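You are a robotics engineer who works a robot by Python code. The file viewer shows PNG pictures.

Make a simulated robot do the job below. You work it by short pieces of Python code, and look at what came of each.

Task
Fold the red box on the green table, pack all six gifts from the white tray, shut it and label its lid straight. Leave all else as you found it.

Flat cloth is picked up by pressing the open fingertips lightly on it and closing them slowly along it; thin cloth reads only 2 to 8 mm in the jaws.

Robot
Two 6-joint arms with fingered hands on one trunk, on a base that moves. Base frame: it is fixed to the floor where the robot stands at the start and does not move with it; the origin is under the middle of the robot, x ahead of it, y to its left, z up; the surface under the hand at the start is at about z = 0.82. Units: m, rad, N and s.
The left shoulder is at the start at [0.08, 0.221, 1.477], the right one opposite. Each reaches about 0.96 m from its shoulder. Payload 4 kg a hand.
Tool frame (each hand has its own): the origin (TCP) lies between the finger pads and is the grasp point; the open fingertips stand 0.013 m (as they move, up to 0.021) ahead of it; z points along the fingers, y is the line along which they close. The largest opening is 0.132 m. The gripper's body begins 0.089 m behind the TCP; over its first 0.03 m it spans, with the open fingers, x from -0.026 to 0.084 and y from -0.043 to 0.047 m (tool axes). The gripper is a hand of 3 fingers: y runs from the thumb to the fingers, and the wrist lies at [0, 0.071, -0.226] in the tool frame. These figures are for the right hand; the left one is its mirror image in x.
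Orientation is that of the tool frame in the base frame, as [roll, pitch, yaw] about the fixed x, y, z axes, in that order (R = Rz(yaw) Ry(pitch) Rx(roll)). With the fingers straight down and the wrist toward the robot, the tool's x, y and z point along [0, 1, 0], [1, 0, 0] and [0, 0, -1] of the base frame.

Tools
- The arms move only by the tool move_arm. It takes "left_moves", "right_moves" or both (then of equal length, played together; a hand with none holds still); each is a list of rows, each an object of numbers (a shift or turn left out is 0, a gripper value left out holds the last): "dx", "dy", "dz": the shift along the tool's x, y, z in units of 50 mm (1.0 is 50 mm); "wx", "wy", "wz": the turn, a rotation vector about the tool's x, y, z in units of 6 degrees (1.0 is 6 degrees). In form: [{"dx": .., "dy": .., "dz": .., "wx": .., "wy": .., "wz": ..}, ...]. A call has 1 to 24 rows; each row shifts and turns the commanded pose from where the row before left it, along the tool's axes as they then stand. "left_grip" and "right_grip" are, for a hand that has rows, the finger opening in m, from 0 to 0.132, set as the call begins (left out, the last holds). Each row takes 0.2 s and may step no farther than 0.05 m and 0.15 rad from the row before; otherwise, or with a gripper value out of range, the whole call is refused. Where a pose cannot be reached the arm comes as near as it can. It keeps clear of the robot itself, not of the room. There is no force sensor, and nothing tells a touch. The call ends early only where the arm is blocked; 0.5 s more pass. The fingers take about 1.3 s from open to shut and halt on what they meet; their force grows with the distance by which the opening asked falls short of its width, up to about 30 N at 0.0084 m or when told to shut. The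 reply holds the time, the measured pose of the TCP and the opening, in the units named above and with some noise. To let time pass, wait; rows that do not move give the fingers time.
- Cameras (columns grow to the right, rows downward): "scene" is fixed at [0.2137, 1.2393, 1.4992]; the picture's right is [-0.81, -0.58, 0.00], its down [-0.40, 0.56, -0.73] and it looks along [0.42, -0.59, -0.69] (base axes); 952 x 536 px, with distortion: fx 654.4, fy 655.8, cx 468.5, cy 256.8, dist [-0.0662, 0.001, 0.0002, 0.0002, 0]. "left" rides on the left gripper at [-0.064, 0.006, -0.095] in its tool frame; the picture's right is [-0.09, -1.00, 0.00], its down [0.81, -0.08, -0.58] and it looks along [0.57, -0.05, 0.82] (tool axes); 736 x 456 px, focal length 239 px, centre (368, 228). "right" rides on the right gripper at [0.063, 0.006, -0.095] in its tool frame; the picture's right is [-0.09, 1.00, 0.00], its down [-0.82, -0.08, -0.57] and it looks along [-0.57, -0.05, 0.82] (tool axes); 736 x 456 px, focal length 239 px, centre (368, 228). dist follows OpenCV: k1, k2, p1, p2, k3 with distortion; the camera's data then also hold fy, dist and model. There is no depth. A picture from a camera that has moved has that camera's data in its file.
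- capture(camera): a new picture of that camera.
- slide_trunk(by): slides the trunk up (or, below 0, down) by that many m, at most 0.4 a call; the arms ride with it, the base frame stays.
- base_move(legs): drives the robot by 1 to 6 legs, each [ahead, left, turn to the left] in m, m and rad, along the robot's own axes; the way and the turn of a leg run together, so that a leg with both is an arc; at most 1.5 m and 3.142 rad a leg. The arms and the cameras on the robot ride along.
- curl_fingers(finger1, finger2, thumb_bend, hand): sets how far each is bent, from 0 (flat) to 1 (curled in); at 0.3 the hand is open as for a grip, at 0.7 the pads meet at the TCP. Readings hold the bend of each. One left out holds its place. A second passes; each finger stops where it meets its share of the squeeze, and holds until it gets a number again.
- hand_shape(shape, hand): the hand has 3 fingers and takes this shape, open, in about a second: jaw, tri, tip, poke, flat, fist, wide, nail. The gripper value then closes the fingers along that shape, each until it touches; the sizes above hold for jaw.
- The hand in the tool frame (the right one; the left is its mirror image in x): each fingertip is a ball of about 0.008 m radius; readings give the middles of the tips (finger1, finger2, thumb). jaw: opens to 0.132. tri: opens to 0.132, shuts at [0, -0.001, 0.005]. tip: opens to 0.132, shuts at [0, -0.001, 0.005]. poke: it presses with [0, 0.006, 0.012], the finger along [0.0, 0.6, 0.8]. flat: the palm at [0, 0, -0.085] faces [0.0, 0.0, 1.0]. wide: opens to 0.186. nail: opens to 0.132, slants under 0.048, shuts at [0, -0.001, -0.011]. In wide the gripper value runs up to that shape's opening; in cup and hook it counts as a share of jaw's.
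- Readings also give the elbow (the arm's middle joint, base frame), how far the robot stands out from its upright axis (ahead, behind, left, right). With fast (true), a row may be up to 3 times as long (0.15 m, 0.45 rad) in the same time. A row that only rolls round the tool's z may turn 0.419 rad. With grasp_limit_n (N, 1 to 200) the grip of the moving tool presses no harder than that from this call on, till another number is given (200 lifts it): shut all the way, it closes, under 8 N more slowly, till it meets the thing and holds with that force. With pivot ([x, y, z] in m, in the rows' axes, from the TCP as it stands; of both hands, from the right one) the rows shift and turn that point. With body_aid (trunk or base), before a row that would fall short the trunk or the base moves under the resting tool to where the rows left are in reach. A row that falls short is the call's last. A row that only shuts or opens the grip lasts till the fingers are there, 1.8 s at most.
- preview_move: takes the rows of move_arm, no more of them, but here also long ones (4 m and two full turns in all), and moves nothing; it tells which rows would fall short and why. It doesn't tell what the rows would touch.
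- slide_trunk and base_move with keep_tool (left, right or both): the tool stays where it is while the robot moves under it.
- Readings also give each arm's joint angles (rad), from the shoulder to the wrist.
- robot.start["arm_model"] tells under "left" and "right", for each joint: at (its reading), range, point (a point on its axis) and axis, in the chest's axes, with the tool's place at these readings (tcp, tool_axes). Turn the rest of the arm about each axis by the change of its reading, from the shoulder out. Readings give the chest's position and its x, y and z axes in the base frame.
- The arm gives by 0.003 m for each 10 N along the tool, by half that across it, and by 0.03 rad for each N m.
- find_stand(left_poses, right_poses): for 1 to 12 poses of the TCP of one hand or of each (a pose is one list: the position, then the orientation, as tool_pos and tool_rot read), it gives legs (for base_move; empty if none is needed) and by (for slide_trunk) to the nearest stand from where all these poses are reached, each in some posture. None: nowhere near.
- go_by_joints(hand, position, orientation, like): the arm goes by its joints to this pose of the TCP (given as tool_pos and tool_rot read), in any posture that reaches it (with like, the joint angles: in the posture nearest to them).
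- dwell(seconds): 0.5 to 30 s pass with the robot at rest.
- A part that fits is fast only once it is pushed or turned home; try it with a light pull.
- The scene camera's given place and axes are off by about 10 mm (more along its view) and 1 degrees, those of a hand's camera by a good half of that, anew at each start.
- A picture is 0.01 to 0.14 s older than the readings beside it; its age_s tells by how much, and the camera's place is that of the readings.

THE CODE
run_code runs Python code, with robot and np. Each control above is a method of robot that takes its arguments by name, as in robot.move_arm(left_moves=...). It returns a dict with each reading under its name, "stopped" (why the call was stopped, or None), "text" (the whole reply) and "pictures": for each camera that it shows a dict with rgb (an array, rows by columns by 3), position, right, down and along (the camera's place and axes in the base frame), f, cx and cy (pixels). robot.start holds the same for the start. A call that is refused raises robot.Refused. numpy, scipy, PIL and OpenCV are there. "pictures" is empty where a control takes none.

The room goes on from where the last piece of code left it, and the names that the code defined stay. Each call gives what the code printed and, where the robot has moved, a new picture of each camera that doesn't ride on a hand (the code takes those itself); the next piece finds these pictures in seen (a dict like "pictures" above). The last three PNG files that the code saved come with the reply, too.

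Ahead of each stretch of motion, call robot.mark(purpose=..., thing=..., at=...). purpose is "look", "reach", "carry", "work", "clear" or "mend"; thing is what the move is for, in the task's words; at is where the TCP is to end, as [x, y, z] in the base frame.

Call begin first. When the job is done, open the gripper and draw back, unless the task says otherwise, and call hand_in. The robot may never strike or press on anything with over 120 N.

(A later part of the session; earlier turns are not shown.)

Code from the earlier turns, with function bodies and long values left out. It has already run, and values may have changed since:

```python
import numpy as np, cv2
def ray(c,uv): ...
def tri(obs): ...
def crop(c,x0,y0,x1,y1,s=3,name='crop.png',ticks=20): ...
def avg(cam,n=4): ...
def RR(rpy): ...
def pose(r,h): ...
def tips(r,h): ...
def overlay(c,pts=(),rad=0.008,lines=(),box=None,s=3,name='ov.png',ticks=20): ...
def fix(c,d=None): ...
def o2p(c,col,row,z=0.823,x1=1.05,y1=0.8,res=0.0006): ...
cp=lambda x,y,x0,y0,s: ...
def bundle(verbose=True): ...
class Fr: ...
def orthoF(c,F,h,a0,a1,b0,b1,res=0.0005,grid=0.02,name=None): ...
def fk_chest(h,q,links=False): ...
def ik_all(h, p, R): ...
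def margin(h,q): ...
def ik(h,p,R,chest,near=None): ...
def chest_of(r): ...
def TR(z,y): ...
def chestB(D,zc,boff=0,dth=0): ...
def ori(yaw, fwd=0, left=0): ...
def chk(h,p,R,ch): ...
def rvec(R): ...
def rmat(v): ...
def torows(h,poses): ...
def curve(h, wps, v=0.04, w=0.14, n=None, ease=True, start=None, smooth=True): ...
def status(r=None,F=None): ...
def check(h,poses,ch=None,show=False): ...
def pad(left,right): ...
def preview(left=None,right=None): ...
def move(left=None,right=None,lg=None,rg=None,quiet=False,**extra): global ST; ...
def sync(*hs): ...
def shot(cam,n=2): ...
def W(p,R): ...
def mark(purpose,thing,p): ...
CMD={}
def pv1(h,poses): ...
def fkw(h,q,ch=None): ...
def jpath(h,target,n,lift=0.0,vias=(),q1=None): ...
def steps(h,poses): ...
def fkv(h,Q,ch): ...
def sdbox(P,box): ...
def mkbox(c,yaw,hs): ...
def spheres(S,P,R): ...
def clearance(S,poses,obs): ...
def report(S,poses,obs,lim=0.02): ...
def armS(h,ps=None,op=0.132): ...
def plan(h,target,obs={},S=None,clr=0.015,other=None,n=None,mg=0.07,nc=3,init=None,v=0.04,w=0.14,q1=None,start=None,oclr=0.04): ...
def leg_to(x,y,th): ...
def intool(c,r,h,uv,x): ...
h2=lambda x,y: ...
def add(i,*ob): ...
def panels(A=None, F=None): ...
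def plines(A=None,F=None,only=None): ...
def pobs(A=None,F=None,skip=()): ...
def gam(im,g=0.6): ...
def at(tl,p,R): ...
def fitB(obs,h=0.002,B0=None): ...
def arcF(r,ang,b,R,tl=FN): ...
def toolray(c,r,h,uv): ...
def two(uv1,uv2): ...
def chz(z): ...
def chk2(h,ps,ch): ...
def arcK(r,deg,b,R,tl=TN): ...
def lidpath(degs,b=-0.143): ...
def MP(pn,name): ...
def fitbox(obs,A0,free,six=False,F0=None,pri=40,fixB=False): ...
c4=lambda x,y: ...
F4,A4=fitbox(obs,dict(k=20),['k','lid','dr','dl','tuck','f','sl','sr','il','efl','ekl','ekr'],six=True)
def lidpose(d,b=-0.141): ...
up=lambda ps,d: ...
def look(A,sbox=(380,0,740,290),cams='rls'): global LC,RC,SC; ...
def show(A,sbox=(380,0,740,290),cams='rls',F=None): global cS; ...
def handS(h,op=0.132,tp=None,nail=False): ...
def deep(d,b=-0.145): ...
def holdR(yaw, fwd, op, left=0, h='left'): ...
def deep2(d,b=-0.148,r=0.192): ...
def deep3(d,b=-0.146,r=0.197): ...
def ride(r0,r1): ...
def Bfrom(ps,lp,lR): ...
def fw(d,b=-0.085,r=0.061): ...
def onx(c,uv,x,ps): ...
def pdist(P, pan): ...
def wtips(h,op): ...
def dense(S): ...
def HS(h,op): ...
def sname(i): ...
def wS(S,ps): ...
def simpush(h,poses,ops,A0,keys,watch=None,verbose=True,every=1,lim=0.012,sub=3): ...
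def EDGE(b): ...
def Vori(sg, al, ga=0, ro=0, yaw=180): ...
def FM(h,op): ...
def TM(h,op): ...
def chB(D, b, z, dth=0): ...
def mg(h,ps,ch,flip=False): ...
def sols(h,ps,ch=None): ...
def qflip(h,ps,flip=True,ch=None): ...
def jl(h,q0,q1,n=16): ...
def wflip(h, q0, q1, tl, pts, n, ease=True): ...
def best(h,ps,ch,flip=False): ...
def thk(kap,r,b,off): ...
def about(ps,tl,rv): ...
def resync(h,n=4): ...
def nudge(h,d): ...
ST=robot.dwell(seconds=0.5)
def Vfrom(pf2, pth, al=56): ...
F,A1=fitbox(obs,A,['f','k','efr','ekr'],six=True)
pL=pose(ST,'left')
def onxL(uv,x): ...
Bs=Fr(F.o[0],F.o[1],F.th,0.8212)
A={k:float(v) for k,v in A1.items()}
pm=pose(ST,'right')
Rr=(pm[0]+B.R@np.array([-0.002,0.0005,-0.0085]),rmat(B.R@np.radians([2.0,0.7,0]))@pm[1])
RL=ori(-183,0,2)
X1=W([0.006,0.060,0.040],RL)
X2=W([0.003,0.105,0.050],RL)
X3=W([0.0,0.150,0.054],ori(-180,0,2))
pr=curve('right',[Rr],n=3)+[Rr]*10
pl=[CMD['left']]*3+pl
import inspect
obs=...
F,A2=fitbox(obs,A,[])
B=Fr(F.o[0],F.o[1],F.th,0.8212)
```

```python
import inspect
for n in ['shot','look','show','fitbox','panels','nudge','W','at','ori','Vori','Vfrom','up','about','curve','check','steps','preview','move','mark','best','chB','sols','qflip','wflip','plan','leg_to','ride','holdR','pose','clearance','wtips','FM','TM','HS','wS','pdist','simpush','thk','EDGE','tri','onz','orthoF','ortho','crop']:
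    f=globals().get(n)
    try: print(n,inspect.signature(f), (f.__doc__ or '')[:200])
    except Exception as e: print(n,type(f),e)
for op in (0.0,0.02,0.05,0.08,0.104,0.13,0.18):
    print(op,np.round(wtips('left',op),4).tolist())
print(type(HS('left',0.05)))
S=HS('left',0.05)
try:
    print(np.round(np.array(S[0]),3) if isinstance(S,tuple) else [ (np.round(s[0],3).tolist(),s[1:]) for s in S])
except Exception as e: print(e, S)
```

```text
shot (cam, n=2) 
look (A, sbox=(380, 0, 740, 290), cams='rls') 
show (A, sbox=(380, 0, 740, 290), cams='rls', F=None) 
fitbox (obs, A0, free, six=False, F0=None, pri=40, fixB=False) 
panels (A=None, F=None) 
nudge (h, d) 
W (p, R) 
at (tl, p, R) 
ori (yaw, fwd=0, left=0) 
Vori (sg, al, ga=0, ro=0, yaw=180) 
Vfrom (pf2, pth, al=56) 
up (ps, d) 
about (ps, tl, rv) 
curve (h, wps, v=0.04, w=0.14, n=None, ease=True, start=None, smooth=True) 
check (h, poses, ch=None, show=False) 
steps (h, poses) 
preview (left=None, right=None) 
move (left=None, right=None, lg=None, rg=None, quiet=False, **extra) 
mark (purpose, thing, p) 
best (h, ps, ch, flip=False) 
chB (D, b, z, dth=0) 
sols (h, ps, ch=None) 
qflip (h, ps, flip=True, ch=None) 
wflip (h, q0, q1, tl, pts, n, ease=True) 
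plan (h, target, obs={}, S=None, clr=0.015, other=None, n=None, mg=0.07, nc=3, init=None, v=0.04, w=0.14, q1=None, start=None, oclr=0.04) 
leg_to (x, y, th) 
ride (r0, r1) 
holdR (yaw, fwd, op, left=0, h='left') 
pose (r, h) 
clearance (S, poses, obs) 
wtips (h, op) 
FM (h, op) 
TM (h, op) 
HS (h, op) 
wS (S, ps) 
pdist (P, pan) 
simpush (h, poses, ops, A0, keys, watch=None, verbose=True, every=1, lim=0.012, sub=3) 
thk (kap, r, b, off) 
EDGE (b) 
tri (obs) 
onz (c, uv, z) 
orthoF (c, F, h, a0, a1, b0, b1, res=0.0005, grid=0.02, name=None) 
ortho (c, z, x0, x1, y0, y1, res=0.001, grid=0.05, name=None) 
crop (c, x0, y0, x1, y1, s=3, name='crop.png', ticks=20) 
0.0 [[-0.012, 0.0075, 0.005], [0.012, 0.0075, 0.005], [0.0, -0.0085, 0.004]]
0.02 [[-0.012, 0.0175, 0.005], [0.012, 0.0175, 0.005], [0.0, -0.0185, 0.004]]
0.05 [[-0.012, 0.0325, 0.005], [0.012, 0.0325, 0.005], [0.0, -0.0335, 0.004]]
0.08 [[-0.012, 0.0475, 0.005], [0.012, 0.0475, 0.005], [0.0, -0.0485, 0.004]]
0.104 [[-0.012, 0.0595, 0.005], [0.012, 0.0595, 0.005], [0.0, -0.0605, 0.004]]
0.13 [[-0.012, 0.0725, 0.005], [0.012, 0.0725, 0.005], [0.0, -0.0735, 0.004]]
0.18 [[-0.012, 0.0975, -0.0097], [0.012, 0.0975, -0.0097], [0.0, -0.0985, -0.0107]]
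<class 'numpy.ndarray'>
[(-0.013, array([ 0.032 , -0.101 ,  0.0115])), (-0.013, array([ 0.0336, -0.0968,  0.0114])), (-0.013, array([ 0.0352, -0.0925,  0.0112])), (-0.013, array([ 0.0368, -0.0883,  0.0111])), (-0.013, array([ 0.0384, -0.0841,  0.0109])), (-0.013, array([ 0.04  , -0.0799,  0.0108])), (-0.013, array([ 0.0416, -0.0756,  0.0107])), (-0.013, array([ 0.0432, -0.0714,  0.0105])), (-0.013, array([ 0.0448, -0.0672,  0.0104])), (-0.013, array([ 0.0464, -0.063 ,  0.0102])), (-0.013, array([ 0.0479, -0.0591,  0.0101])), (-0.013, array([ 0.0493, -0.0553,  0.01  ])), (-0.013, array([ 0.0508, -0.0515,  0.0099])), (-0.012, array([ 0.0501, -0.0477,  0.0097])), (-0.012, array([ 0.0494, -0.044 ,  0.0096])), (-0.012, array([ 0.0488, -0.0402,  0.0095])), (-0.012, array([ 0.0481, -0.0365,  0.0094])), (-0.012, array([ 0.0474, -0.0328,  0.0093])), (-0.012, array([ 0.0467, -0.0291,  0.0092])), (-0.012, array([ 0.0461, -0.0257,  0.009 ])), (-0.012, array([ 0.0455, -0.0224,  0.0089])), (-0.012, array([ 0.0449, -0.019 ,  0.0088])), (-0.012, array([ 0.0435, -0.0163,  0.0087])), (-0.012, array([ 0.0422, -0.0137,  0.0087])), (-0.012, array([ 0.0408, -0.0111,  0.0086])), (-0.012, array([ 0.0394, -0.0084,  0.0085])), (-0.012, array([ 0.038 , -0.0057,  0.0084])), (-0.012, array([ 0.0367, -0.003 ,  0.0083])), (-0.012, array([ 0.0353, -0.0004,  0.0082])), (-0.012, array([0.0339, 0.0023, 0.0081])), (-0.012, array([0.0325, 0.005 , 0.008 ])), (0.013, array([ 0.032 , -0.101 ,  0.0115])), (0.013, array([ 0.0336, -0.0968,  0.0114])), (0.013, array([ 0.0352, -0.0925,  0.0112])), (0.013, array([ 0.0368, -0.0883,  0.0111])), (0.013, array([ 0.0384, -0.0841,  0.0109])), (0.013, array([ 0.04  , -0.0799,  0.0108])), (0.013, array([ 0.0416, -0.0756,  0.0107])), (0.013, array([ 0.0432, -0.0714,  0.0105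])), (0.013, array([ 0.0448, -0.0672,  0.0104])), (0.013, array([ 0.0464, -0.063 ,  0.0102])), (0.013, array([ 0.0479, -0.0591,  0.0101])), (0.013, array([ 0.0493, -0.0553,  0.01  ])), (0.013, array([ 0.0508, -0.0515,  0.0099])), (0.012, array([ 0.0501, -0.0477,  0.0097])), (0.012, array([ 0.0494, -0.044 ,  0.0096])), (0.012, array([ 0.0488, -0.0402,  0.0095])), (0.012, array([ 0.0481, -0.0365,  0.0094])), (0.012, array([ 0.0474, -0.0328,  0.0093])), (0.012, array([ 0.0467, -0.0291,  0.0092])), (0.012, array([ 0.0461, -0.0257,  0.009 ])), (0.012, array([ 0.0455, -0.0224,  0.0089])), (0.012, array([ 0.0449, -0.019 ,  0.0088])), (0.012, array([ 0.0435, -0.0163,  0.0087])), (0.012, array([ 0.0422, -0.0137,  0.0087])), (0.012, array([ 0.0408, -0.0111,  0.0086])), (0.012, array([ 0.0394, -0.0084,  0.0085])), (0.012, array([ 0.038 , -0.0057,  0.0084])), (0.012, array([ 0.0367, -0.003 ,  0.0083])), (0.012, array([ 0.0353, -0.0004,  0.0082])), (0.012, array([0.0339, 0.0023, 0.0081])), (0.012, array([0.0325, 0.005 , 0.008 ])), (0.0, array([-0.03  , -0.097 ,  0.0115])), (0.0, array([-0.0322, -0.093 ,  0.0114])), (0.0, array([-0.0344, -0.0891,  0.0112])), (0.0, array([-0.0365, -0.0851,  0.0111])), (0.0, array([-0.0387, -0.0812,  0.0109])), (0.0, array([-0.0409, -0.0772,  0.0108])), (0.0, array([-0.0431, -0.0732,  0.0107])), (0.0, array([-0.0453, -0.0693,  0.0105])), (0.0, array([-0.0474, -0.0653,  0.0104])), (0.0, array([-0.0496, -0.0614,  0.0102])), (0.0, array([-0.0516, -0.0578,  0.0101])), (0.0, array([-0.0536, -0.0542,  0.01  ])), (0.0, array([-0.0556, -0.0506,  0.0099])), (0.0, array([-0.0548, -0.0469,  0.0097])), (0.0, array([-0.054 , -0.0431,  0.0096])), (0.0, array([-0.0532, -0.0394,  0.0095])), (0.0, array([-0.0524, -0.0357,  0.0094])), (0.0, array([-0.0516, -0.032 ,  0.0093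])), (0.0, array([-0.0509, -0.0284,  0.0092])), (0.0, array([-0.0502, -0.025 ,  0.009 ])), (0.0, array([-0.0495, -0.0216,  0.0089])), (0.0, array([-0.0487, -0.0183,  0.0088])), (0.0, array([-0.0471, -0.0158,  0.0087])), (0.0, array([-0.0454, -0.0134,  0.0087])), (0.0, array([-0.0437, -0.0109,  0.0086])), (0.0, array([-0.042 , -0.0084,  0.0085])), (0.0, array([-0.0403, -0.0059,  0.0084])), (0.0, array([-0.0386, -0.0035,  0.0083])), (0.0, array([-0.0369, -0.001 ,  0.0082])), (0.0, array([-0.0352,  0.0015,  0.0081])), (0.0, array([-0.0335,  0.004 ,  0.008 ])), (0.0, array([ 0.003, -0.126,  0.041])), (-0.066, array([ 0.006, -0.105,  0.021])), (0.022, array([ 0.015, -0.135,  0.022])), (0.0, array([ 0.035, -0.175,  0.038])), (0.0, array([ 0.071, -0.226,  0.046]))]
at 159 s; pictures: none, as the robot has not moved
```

```python
A.update({'efl':100,'ekl':100})
print([ (b,round(float(EDGE(b)),4)) for b in (0.13,0.2,0.25,0.29,0.35,0.42)])
def RS(al,sg=1,yaw=0):
    # side-wall orientation: sg=+1 left side (thumb toward +b), al = tilt of the fingers toward the box
    a=np.radians(al)
    z=np.array([0,-sg*np.sin(a),-np.cos(a)]); y=np.array([0,-sg*np.cos(a),np.sin(a)]); x=np.cross(y,z)
    R=np.stack([x,y,z],1)
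    return rmat(np.array([0,0,np.radians(yaw)]))@R
print(np.round(RS(0),2),np.round(ori(-90),2))
op=0.05
fm=FM('left',op); tm=TM('left',op); print(fm,tm)
a0=-0.033
wps=[at(fm,[-0.025,0.20,0.075],RS(20,1,-50)),at(fm,[a0,0.295,0.06],RS(55,1,-10)),at(fm,[a0,0.318,0.0],RS(70)),at(fm,[a0,0.305,-0.024],RS(70)),at(fm,[a0,0.283,-0.028],RS(70))]
P1=curve('left',wps)
print(len(P1)); check('left',P1,show=True)
ops=[max(0.05,0.104-0.02*(i+1)) for i in range(len(P1))]
r=simpush('left',P1,ops,A,[],every=1,lim=0.02)
Pn=panels(A,B)
print(np.round([B.l(v) for v in Pn['il'][0]],4))
```

```text
[(0.13, -0.0191), (0.2, -0.0056), (0.25, 0.004), (0.29, 0.0117), (0.35, 0.0233), (0.42, 0.0367)]
[[ 1.  0.  0.]
 [ 0. -1.  0.]
 [ 0.  0. -1.]] [[ 1.  0.  0.]
 [ 0. -1.  0.]
 [ 0.  0. -1.]]
[0.     0.0325 0.005 ] [ 0.     -0.0335  0.004 ]
17
[0.001 0.146 0.057] [-0.15  0.07  1.61 -0.29 -1.08 -2.7 ]
[0.002 0.161 0.061] [-0.11  0.1   1.6  -0.29 -1.17 -2.63]
[0.003 0.175 0.065] [-0.07  0.13  1.59 -0.28 -1.25 -2.56]
[0.002 0.189 0.067] [-0.02  0.16  1.57 -0.27 -1.32 -2.49]
[0.001 0.204 0.068] [ 0.03  0.18  1.54 -0.26 -1.39 -2.43]
[0.    0.218 0.069] [ 0.07  0.21  1.51 -0.25 -1.45 -2.36]
[-0.002  0.232  0.068] [ 0.14  0.22  1.48 -0.19 -1.49 -2.33]
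[-0.006  0.248  0.066] [ 0.22  0.23  1.45 -0.11 -1.53 -2.3 ]
[-0.011  0.264  0.063] [ 0.3   0.24  1.41 -0.04 -1.55 -2.27]
[-0.016  0.28   0.058] [ 0.38  0.25  1.36  0.03 -1.57 -2.25]
[-0.022  0.295  0.052] [ 0.45  0.27  1.3   0.1  -1.58 -2.22]
[-0.026  0.308  0.044] [ 0.52  0.28  1.22  0.16 -1.59 -2.19]
[-0.029  0.318  0.035] [ 0.58  0.31  1.12  0.23 -1.58 -2.16]
[-0.032  0.328  0.012] [ 0.65  0.37  0.91  0.33 -1.49 -2.2 ]
[-0.033  0.334 -0.022] [ 0.71  0.54  0.42  0.45 -1.27 -2.32]
left 17 rows; margins [ 0.31  0.38  0.44  0.51  0.57  0.55  0.51  0.48  0.46  0.44  0.42  0.42  0.43  0.52  0.38 -9.   -9.  ] max dq 0.49 end q [ 0.71  0.54  0.42  0.45 -1.27 -2.32]
0 {} {} ['efl:f2@33 3', 'dl:th@67 19']
1 {} {} ['efl:f2@30 15']
2 {} {} []
3 {} {} []
4 {} {} []
5 {} {} []
6 {} {} []
7 {} {} []
8 {} {} []
9 {} {} []
10 {} {} []
11 {} {} []
12 {} {} []
13 {} {} []
14 {} {} []
15 {} {} []
16 {} {} ['il:f2@26 7']
[[ 0.078   0.208   0.0015]
 [ 0.0755  0.2855  0.0015]
 [-0.0755  0.2855  0.0015]
 [-0.078   0.208   0.0015]]
at 159 s; pictures: none, as the robot has not moved
```

```python
b0=0.1245
def flap(phi,psi,r,off):
    # point on the inner wall, r from its hinge, off toward its outer face; returns (b,h)
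    p=np.array([b0,0.0007]); f=np.radians(phi); s=np.radians(phi+psi/2); t=np.radians(phi+psi)
    p=p+0.080*np.array([np.cos(f),np.sin(f)])+0.0055*np.array([np.cos(s),np.sin(s)])
    return p+r*np.array([np.cos(t),np.sin(t)])+off*np.array([np.sin(t),-np.cos(t)])
for al,yw,hh,bb in [(60,0,-0.030,0.285),(60,-10,-0.030,0.285),(62,-15,-0.03,0.285),(55,0,-0.032,0.286),(65,-20,-0.028,0.285),(60,-10,-0.030,0.305)]:
    ps=at(fm,[a0,bb,hh],RS(al,1,yw))
    print(al,yw,end=' ')
    try: print(np.round(best('left',ps,chest_of(ST))[0],2) if best('left',ps,chest_of(ST)) is not None else None, best('left',ps,chest_of(ST))[1:])
    except Exception as e: print('err',e, best('left',ps,chest_of(ST)))
    r=simpush('left',[ps],[0.05],A,[],every=1,lim=0.03)
orthoF(SC,B,0.002,-0.14,0.14,0.08,0.36,name='o.png')
```

```text
60 0 err ufunc 'multiply' did not contain a loop with signature matching types (dtype('<U1'), dtype('float64')) -> None [ 0.61  0.43  0.59  0.34 -1.19 -2.16] m=0.55
0 {} {} ['il:f2@30 6']
60 -10 err ufunc 'multiply' did not contain a loop with signature matching types (dtype('<U1'), dtype('float64')) -> None far
0 {} {} ['il:f2@33 4']
62 -15 err ufunc 'multiply' did not contain a loop with signature matching types (dtype('<U1'), dtype('float64')) -> None far
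0 {} {} ['il:f2@33 4', 'table:palm -35']
55 0 err ufunc 'multiply' did not contain a loop with signature matching types (dtype('<U1'), dtype('float64')) -> None [ 0.59  0.36  0.75  0.26 -1.22 -2.08] m=0.72
0 {} {} ['il:f1@33 6']
65 -20 err ufunc 'multiply' did not contain a loop with signature matching types (dtype('<U1'), dtype('float64')) -> None far
0 {} {} ['il:f2@30 3', 'table:palm -40']
60 -10 err ufunc 'multiply' did not contain a loop with signature matching types (dtype('<U1'), dtype('float64')) -> None far
0 {} {} ['il:f2@18 21']
at 159 s; pictures: o.png
```

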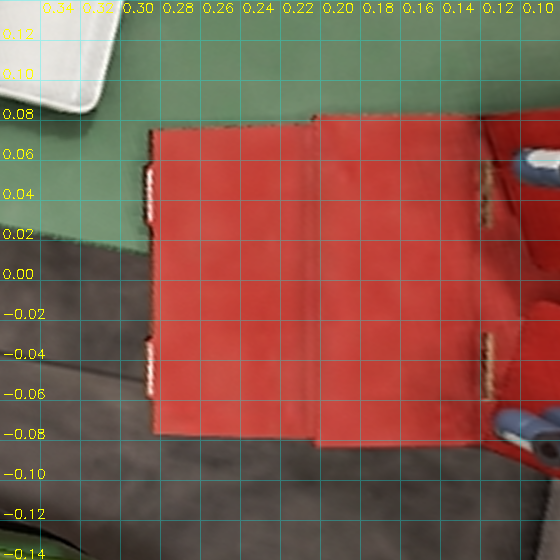

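```python
from scipy.optimize import brentq
def segd(P,p,q):
    d=q-p; t=np.clip((P-p)@d/(d@d),0,1); return np.linalg.norm(P-(p+t[:,None]*d),axis=1)
def ball_for(phi,psi,r,al,op=0.05):
    S=HS('left',op); f=S[:31]; R=RS(al); fm=FM('left',op)
    rel=((f[:,:3]-fm)@R.T)[:,1:]
    p,q=flap(phi,psi,0,0),flap(phi,psi,0.0795,0)
    g=lambda off:(segd(rel+flap(phi,psi,r,off),p,q)-f[:,3]-0.0015).min()
    offs=np.linspace(0.05,0.009,83); v=[g(o) for o in offs]
    k=next(i for i,x in enumerate(v) if x<0)
    return flap(phi,psi,r,offs[k]),offs[k]
sched=[(0,0,0.074,60),(8,8,0.074,61),(25,18,0.073,63),(45,26,0.069,66),(65,30,0.061,70),(80,33,0.049,72),(90,38,0.036,70)]
for s in sched:
    p,o=ball_for(*s); th=p+((tm-fm)@RS(s[3]).T)[1:]
    f=np.radians(s[0]); d=(th-np.array([b0,0]))
    print(s,np.round(p,4),round(o,4),'thumb',np.round(th,3),'gap to outer wall',round(d@np.array([np.sin(f),-np.cos(f)])-0.0095,4),'at',round(d@np.array([np.cos(f),np.sin(f)]),3))
wps=[at(fm,[-0.025,0.20,0.075],RS(18,1,-50)),at(fm,[a0,0.285,0.06],RS(48,1,-8)),at(fm,[a0,0.308,0.005],RS(58,1,4)),at(fm,[a0,0.301,-0.026],RS(60,1,5)),at(fm,[a0,0.283,-0.032],RS(60,1,5))]
P1=curve('left',wps)
check('left',P1)
ops=[max(0.05,0.104-0.02*(i+1)) for i in range(len(P1))]
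r=simpush('left',P1,ops,A,[],every=1,lim=0.02)
print(preview(left=P1))
```

```text
(0, 0, 0.074, 60) [ 0.284  -0.0268] 0.0275 thumb [ 0.318 -0.083] gap to outer wall 0.074 at 0.193
(8, 8, 0.074, 61) [0.2851 0.0166] 0.0175 thumb [ 0.318 -0.041] gap to outer wall 0.0577 at 0.186
(25, 18, 0.073, 63) [0.2625 0.0793] 0.011 thumb [0.293 0.021] gap to outer wall 0.0428 at 0.162
(45, 26, 0.069, 66) [0.2154 0.1241] 0.0095 thumb [0.243 0.064] gap to outer wall 0.029 at 0.129
(65, 30, 0.061, 70) [0.1634 0.1402] 0.0095 thumb [0.187 0.079] gap to outer wall 0.0139 at 0.098
(80, 33, 0.049, 72) [0.1274 0.1338] 0.0095 thumb [0.149 0.071] gap to outer wall 0.002 at 0.074
(90, 38, 0.036, 70) [0.1076 0.1198] 0.009 thumb [0.131 0.058] gap to outer wall -0.0028 at 0.058
left 17 rows; margins [0.31 0.38 0.45 0.51 0.58 0.57 0.53 0.5  0.47 0.45 0.43 0.42 0.42 0.49 0.61 0.69 0.7 ] max dq 0.25 end q [ 0.62  0.34  0.73  0.35 -1.22 -2.07]
0 {} {} ['efl:f2@33 3', 'dl:th@67 19']
1 {} {} ['efl:f2@30 15']
2 {} {} []
3 {} {} []
4 {} {} []
5 {} {} []
6 {} {} []
7 {} {} []
8 {} {} []
9 {} {} []
10 {} {} []
11 {} {} []
12 {} {} []
13 {} {} []
14 {} {} ['il:f1@0 15']
15 {} {} ['il:f1@18 17']
16 {} {} ['il:f1@33 5']
every row is in reach
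left fingertips at the last pose, as now bent (base frame): [[0.224, 0.694, 0.812], [0.246, 0.703, 0.81], [0.21, 0.754, 0.707]]
None
at 159 s; pictures: scene
```

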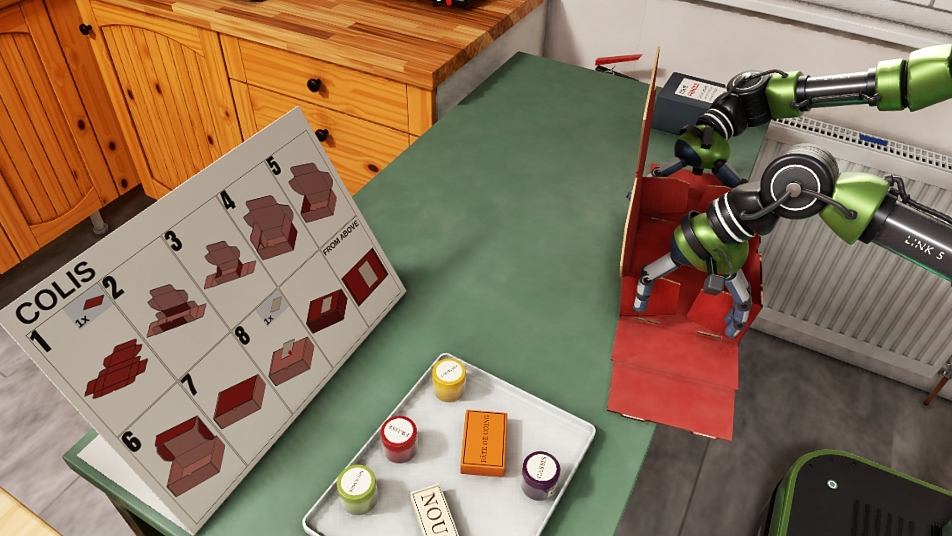

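```python
mark('reach','left side wall of the red box',P1[-1][0])
move(left=P1,lg=0.05)
look(A,(560,80,920,470))
```

```text
left tcp [-0.0343  0.3047 -0.0609] err [ 0.5  1.2 -3.3] [-0.   0.4  0.1] open 0.0503 wide q [ 0.63  0.35  0.7   0.35 -1.21 -2.08]
   tips [[-0.0445, 0.2827, -0.0351], [-0.0202, 0.2852, -0.0346], [-0.0359, 0.3187, -0.0926]]
right tcp [-0.0011 -0.1167  0.0313] err [ 0.3 -0.2  0.9] [0.1 0.2 0. ] open 0.1767 wide q [ 0.13  0.43  0.72 -1.84  1.02 -0.64]
   tips [[-0.0948, -0.1338, 0.0262], [-0.0962, -0.1205, 0.0468], [0.0994, -0.1225, 0.0374]]
t 162.6 stopped None chest z 1.4766
at 163 s; pictures: scene, r.png, l.png, s.png
```

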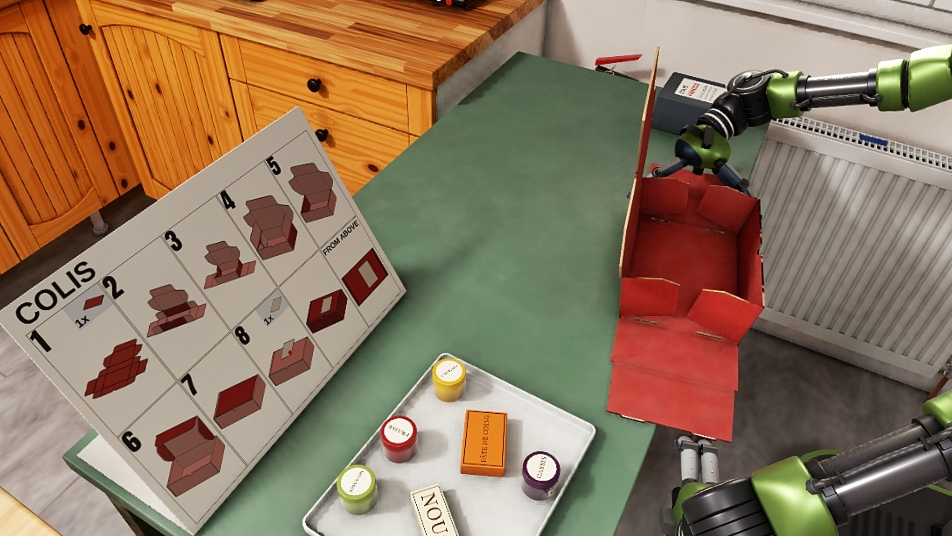

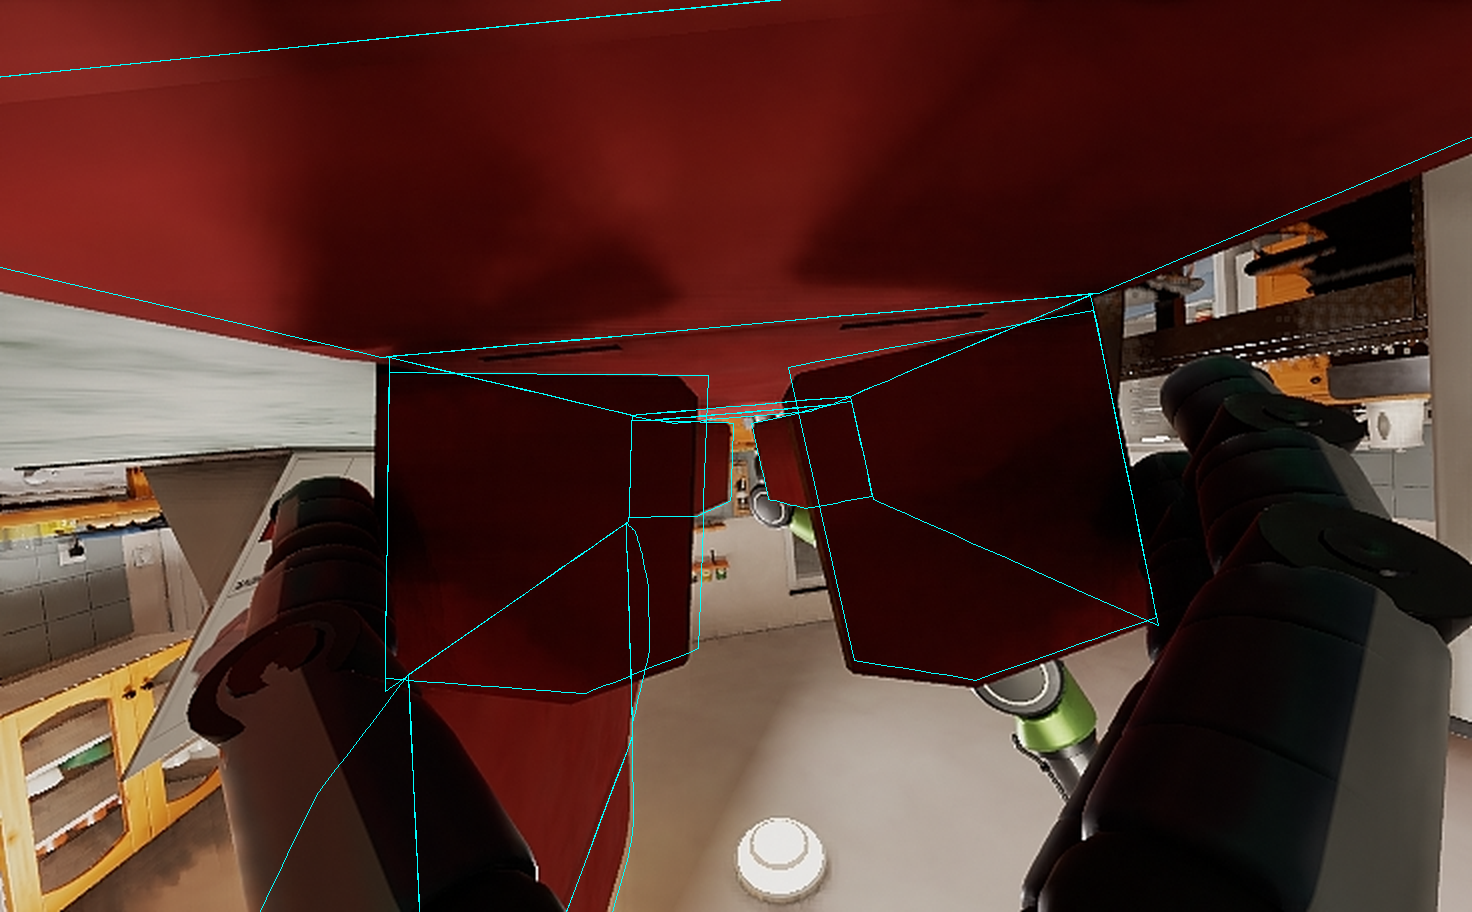

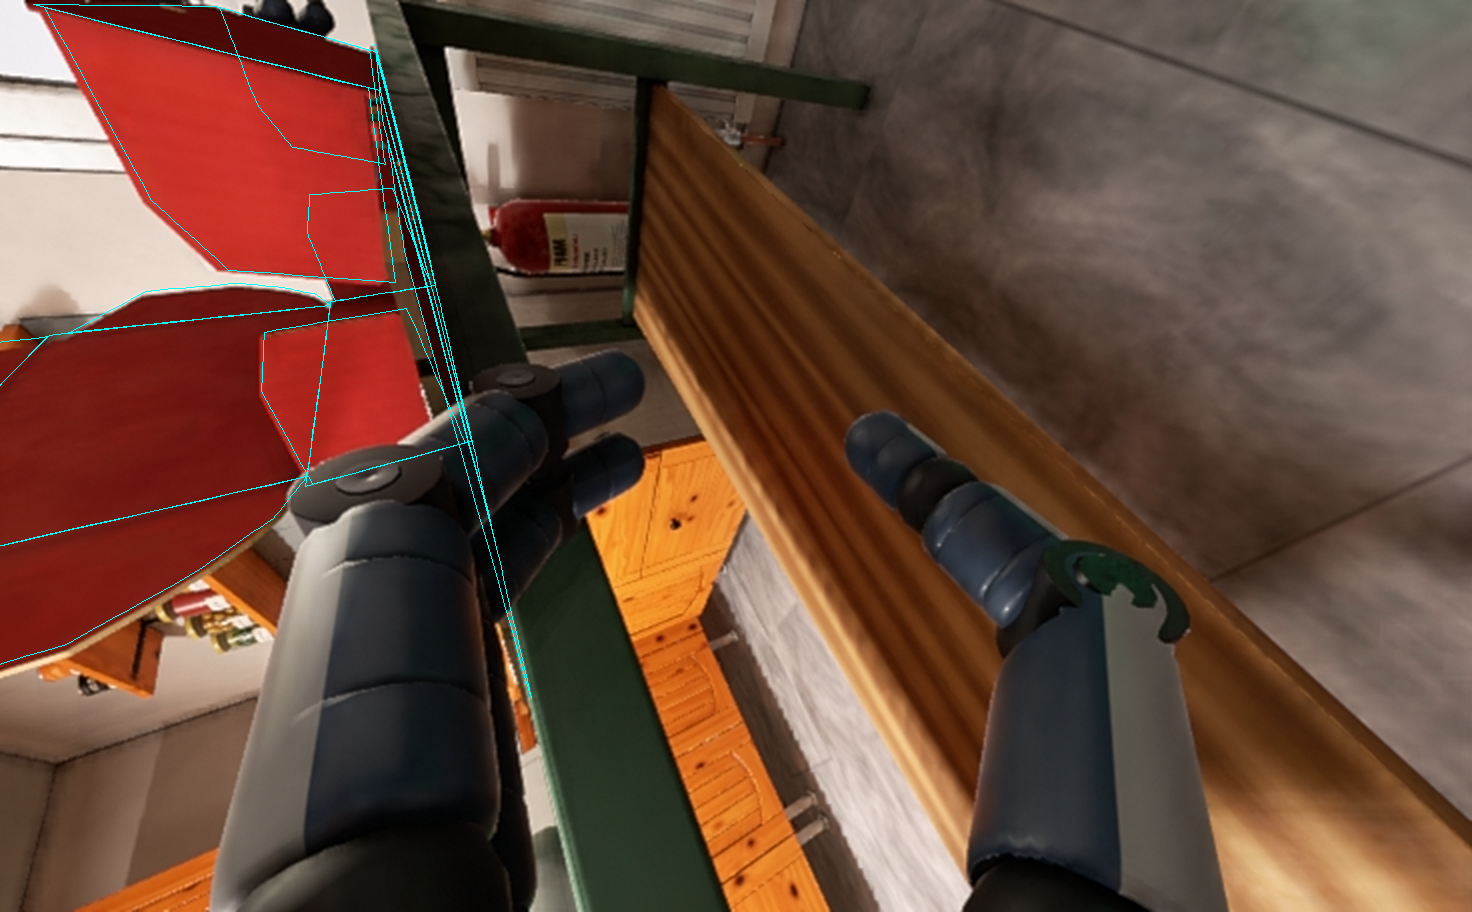

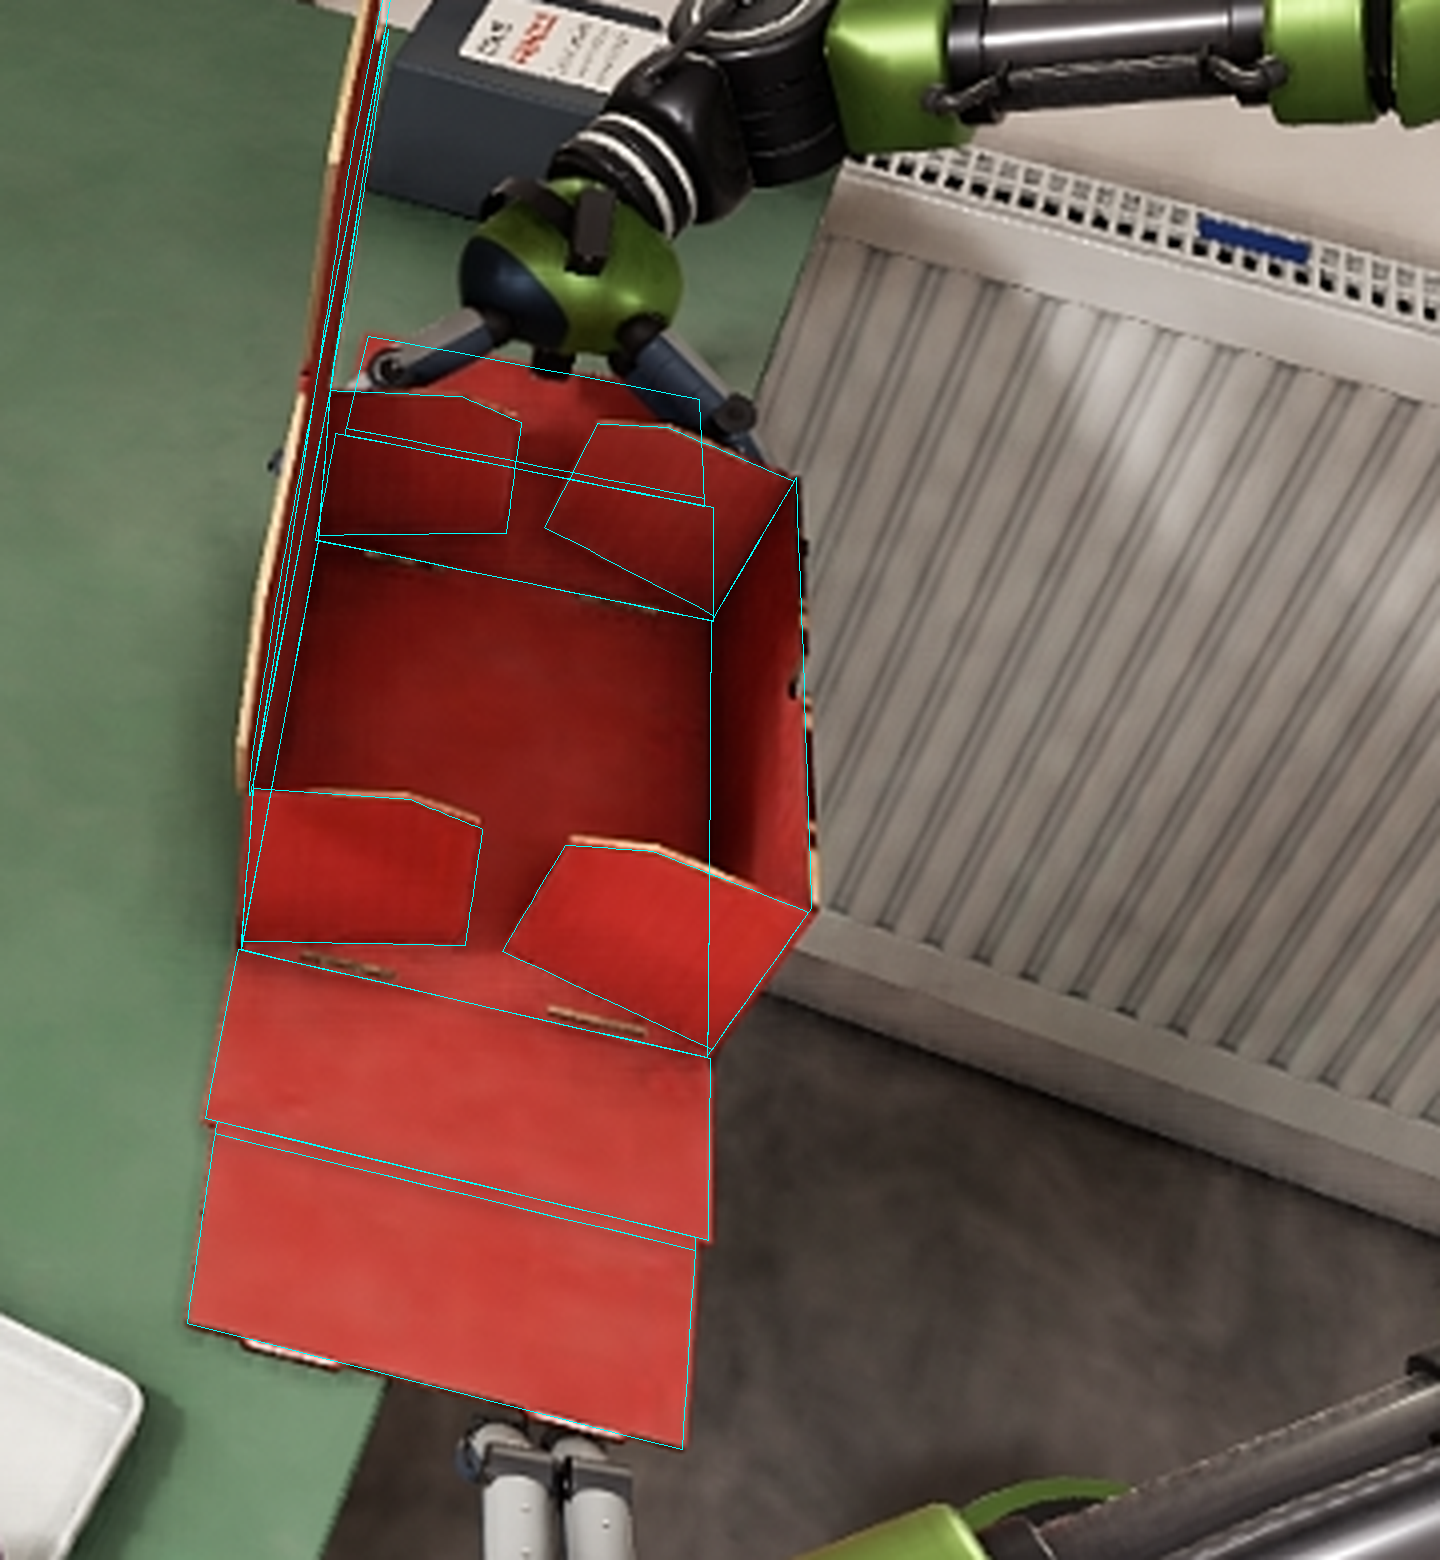

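```python
def bp(p,al,yw=0,a=None,tl=None,dh=0.0):
    return at(fm if tl is None else tl,[a0 if a is None else a,p[0],p[1]+dh],RS(al,1,yw))
sched=[(3,4,0.072,60,4),(10,10,0.072,61,3),(25,20,0.072,63,1),(45,27,0.069,66,0)]
wps=[bp(ball_for(*s[:4])[0],s[3],s[4],dh=0.002) for s in sched]
P2=curve('left',wps,v=0.02)
check('left',P2)
mark('work','left side wall of the red box',P2[-1][0])
move(left=P2)
A.update({'sl':45,'tl':13.5,'il':13.5})
look(A,(560,80,920,470))
```

```text
left 11 rows; margins [0.74 0.67 0.6  0.54 0.48 0.43 0.38 0.34 0.32 0.29 0.29] max dq 0.11 end q [ 0.5   0.16  1.43  0.44 -1.72 -1.85]
left tcp [-0.0324  0.2317  0.0988] err [ 0.6  0.1 -0.3] [-0.   0.5  0.1] open 0.0508 wide q [ 0.5   0.16  1.42  0.44 -1.72 -1.85]
   tips [[-0.0444, 0.2135, 0.1267], [-0.02, 0.2139, 0.1271], [-0.0328, 0.2423, 0.0658]]
right tcp [-0.0007 -0.1168  0.0316] err [ 0.8 -0.3  1.2] [0.1 0.3 0. ] open 0.1767 wide q [ 0.13  0.43  0.72 -1.84  1.02 -0.64]
   tips [[-0.0943, -0.1339, 0.0266], [-0.0957, -0.1207, 0.0472], [0.0999, -0.1227, 0.0375]]
t 165.3 stopped None chest z 1.477
at 165 s; pictures: scene, r.png, l.png, s.png
```

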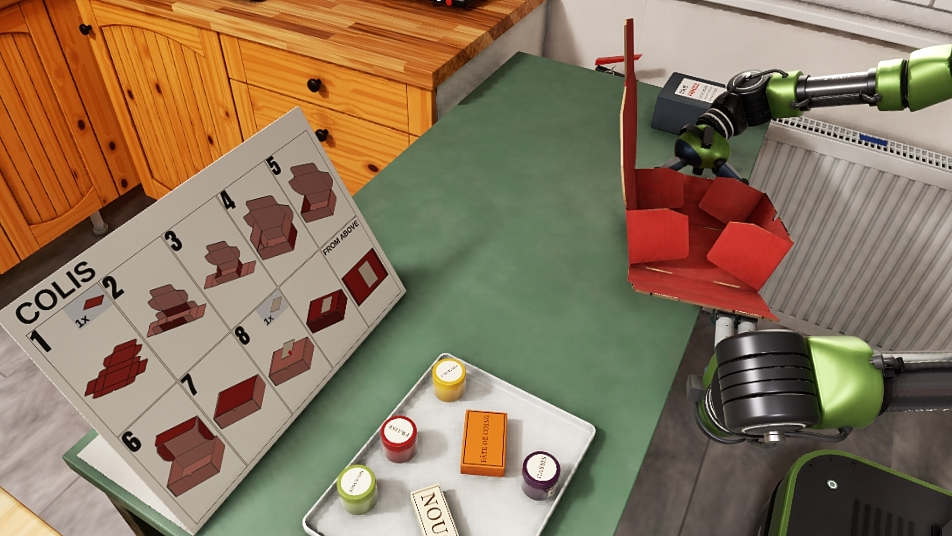

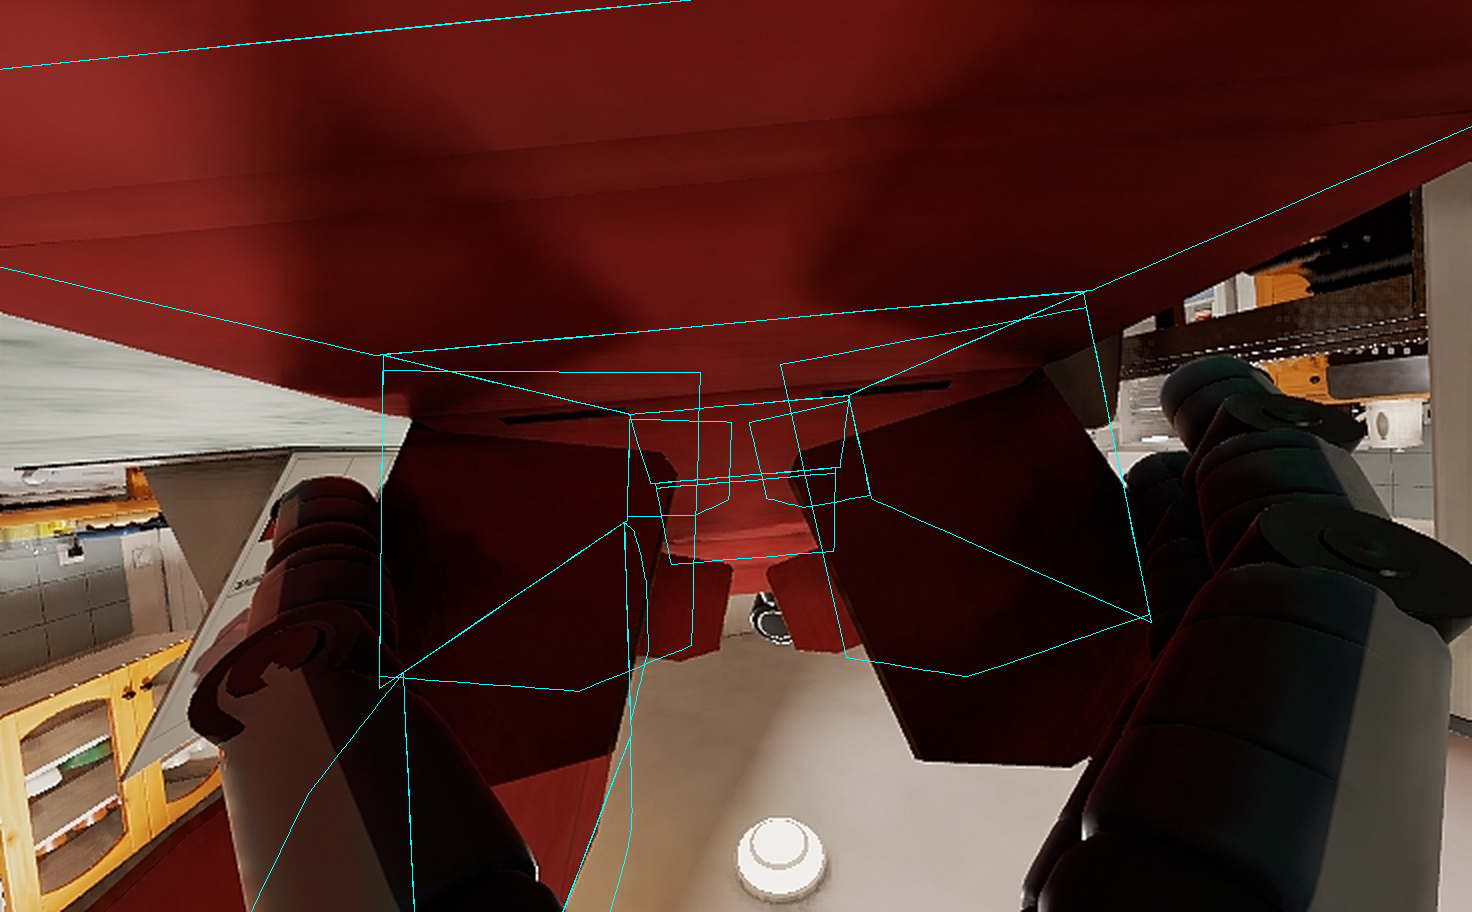

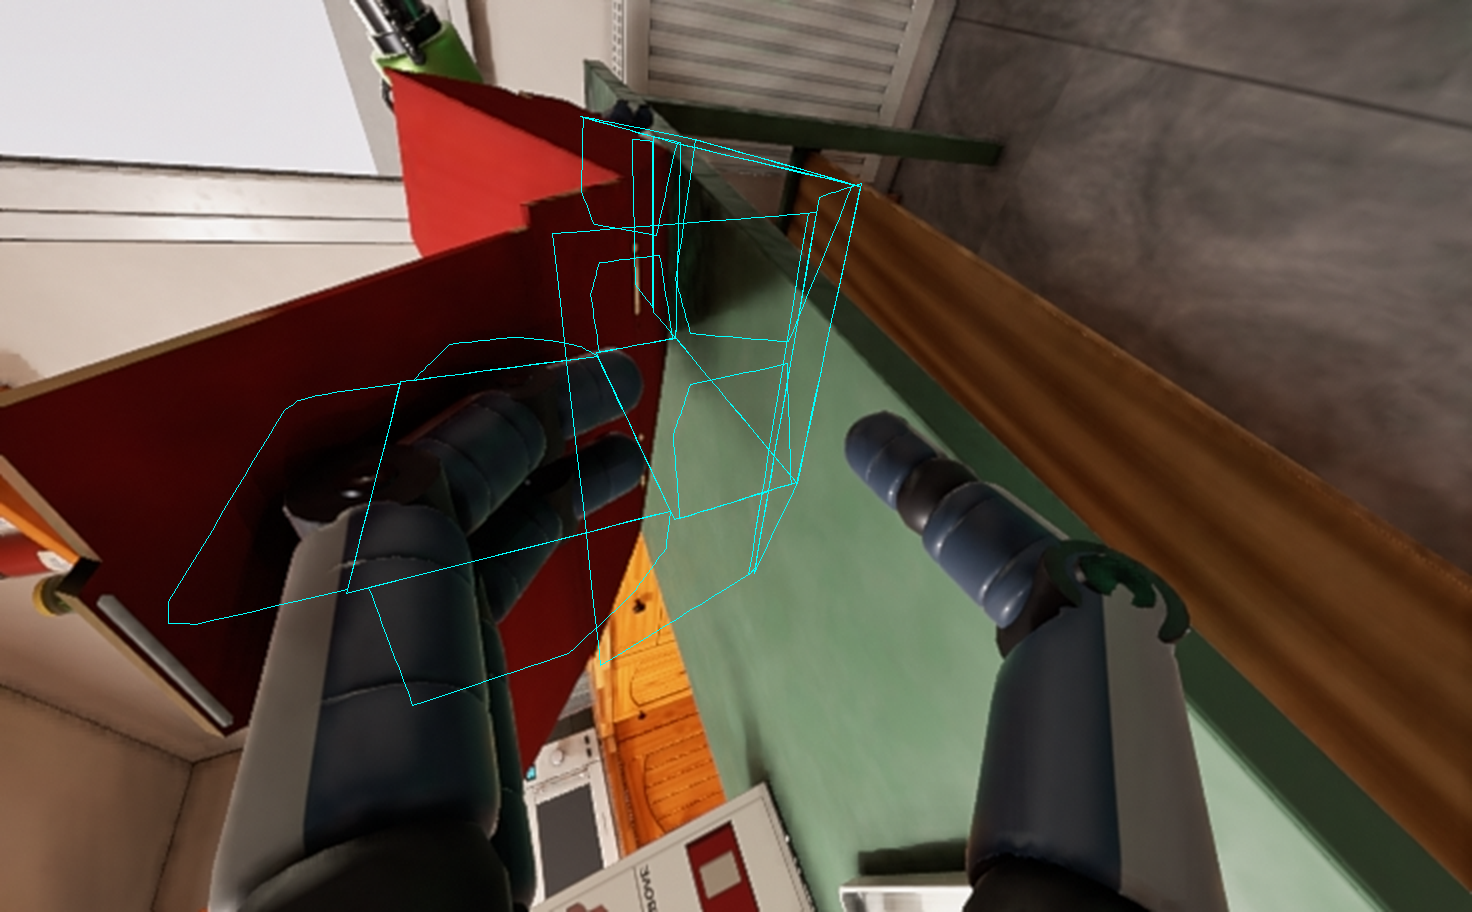

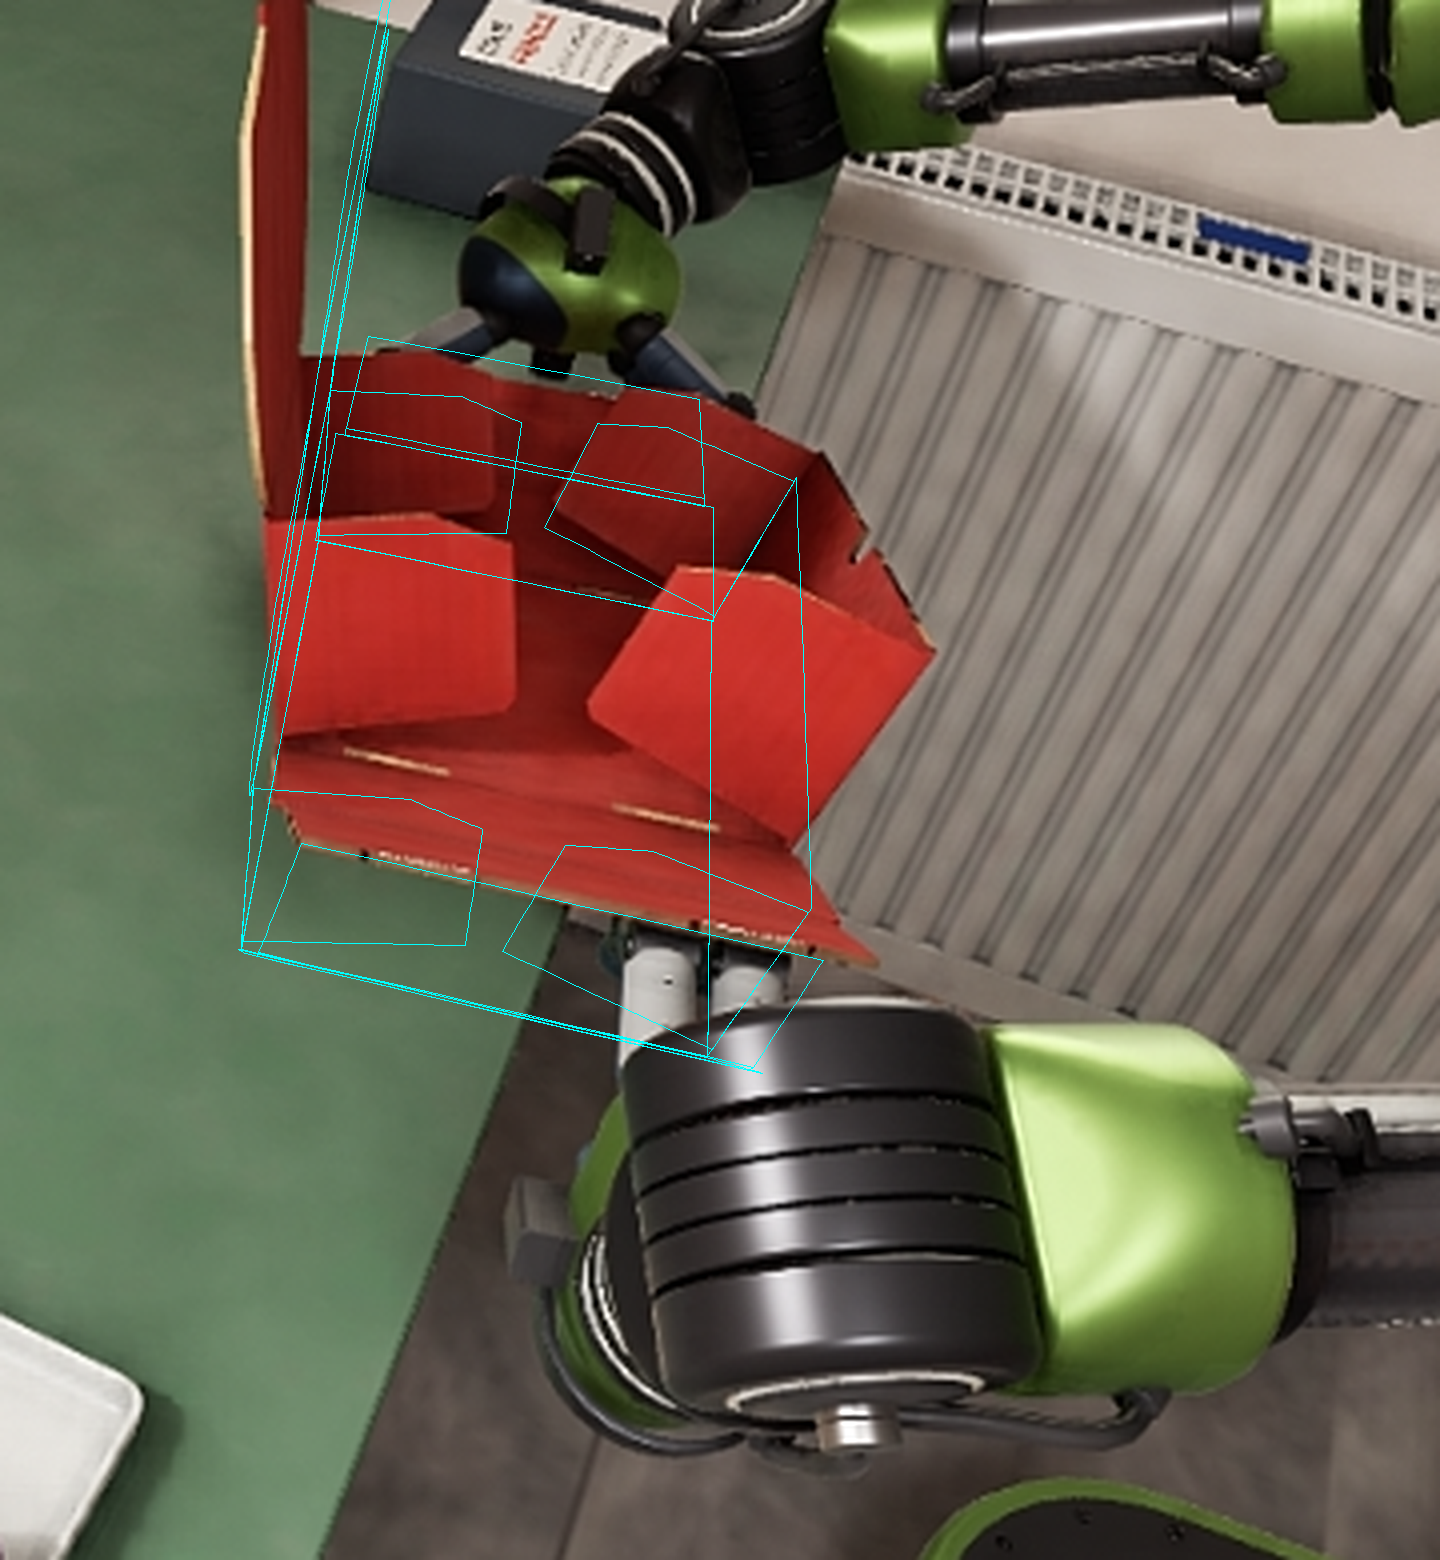

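```python
A3=dict(A); A3.update({'sl':5,'tl':0,'il':0,'f':72,'k':75})
obs=[(SC,cS(665,817),'ln'),(SC,cS(397,761),'lf'),(SC,cS(605,596),'rn'),(RC,h2(565,417),'rf'),(RC,h2(887,387),'rn'),(LC,h2(637,280),'ln'),
 (SC,cS(880,962),('il',0.0775,-0.0755)),(SC,cS(302,845),('il',0.0775,0.0755))]
Pn=panels(A3,B)
for k in ['f','k','efl','ekl','efr','ekr','sl','il']: print(k,np.round(Pn[k][2],4).tolist())
F,A4=fitbox(obs,A3,['sl'],six=True,pri=400)
print(A4); print(np.round(B.l(F.o),4)); print(np.round(np.degrees(rvec(B.R.T@F.R)),1))
```

```text
Traceback (most recent call last):
  File "code126", line 5, in <module>
    for k in ['f','k','efl','ekl','efr','ekr','sl','il']: print(k,np.round(Pn[k][2],4).tolist())
                                                                           ~~^^^
KeyError: 'f'
at 165 s; pictures: none, as the robot has not moved
```

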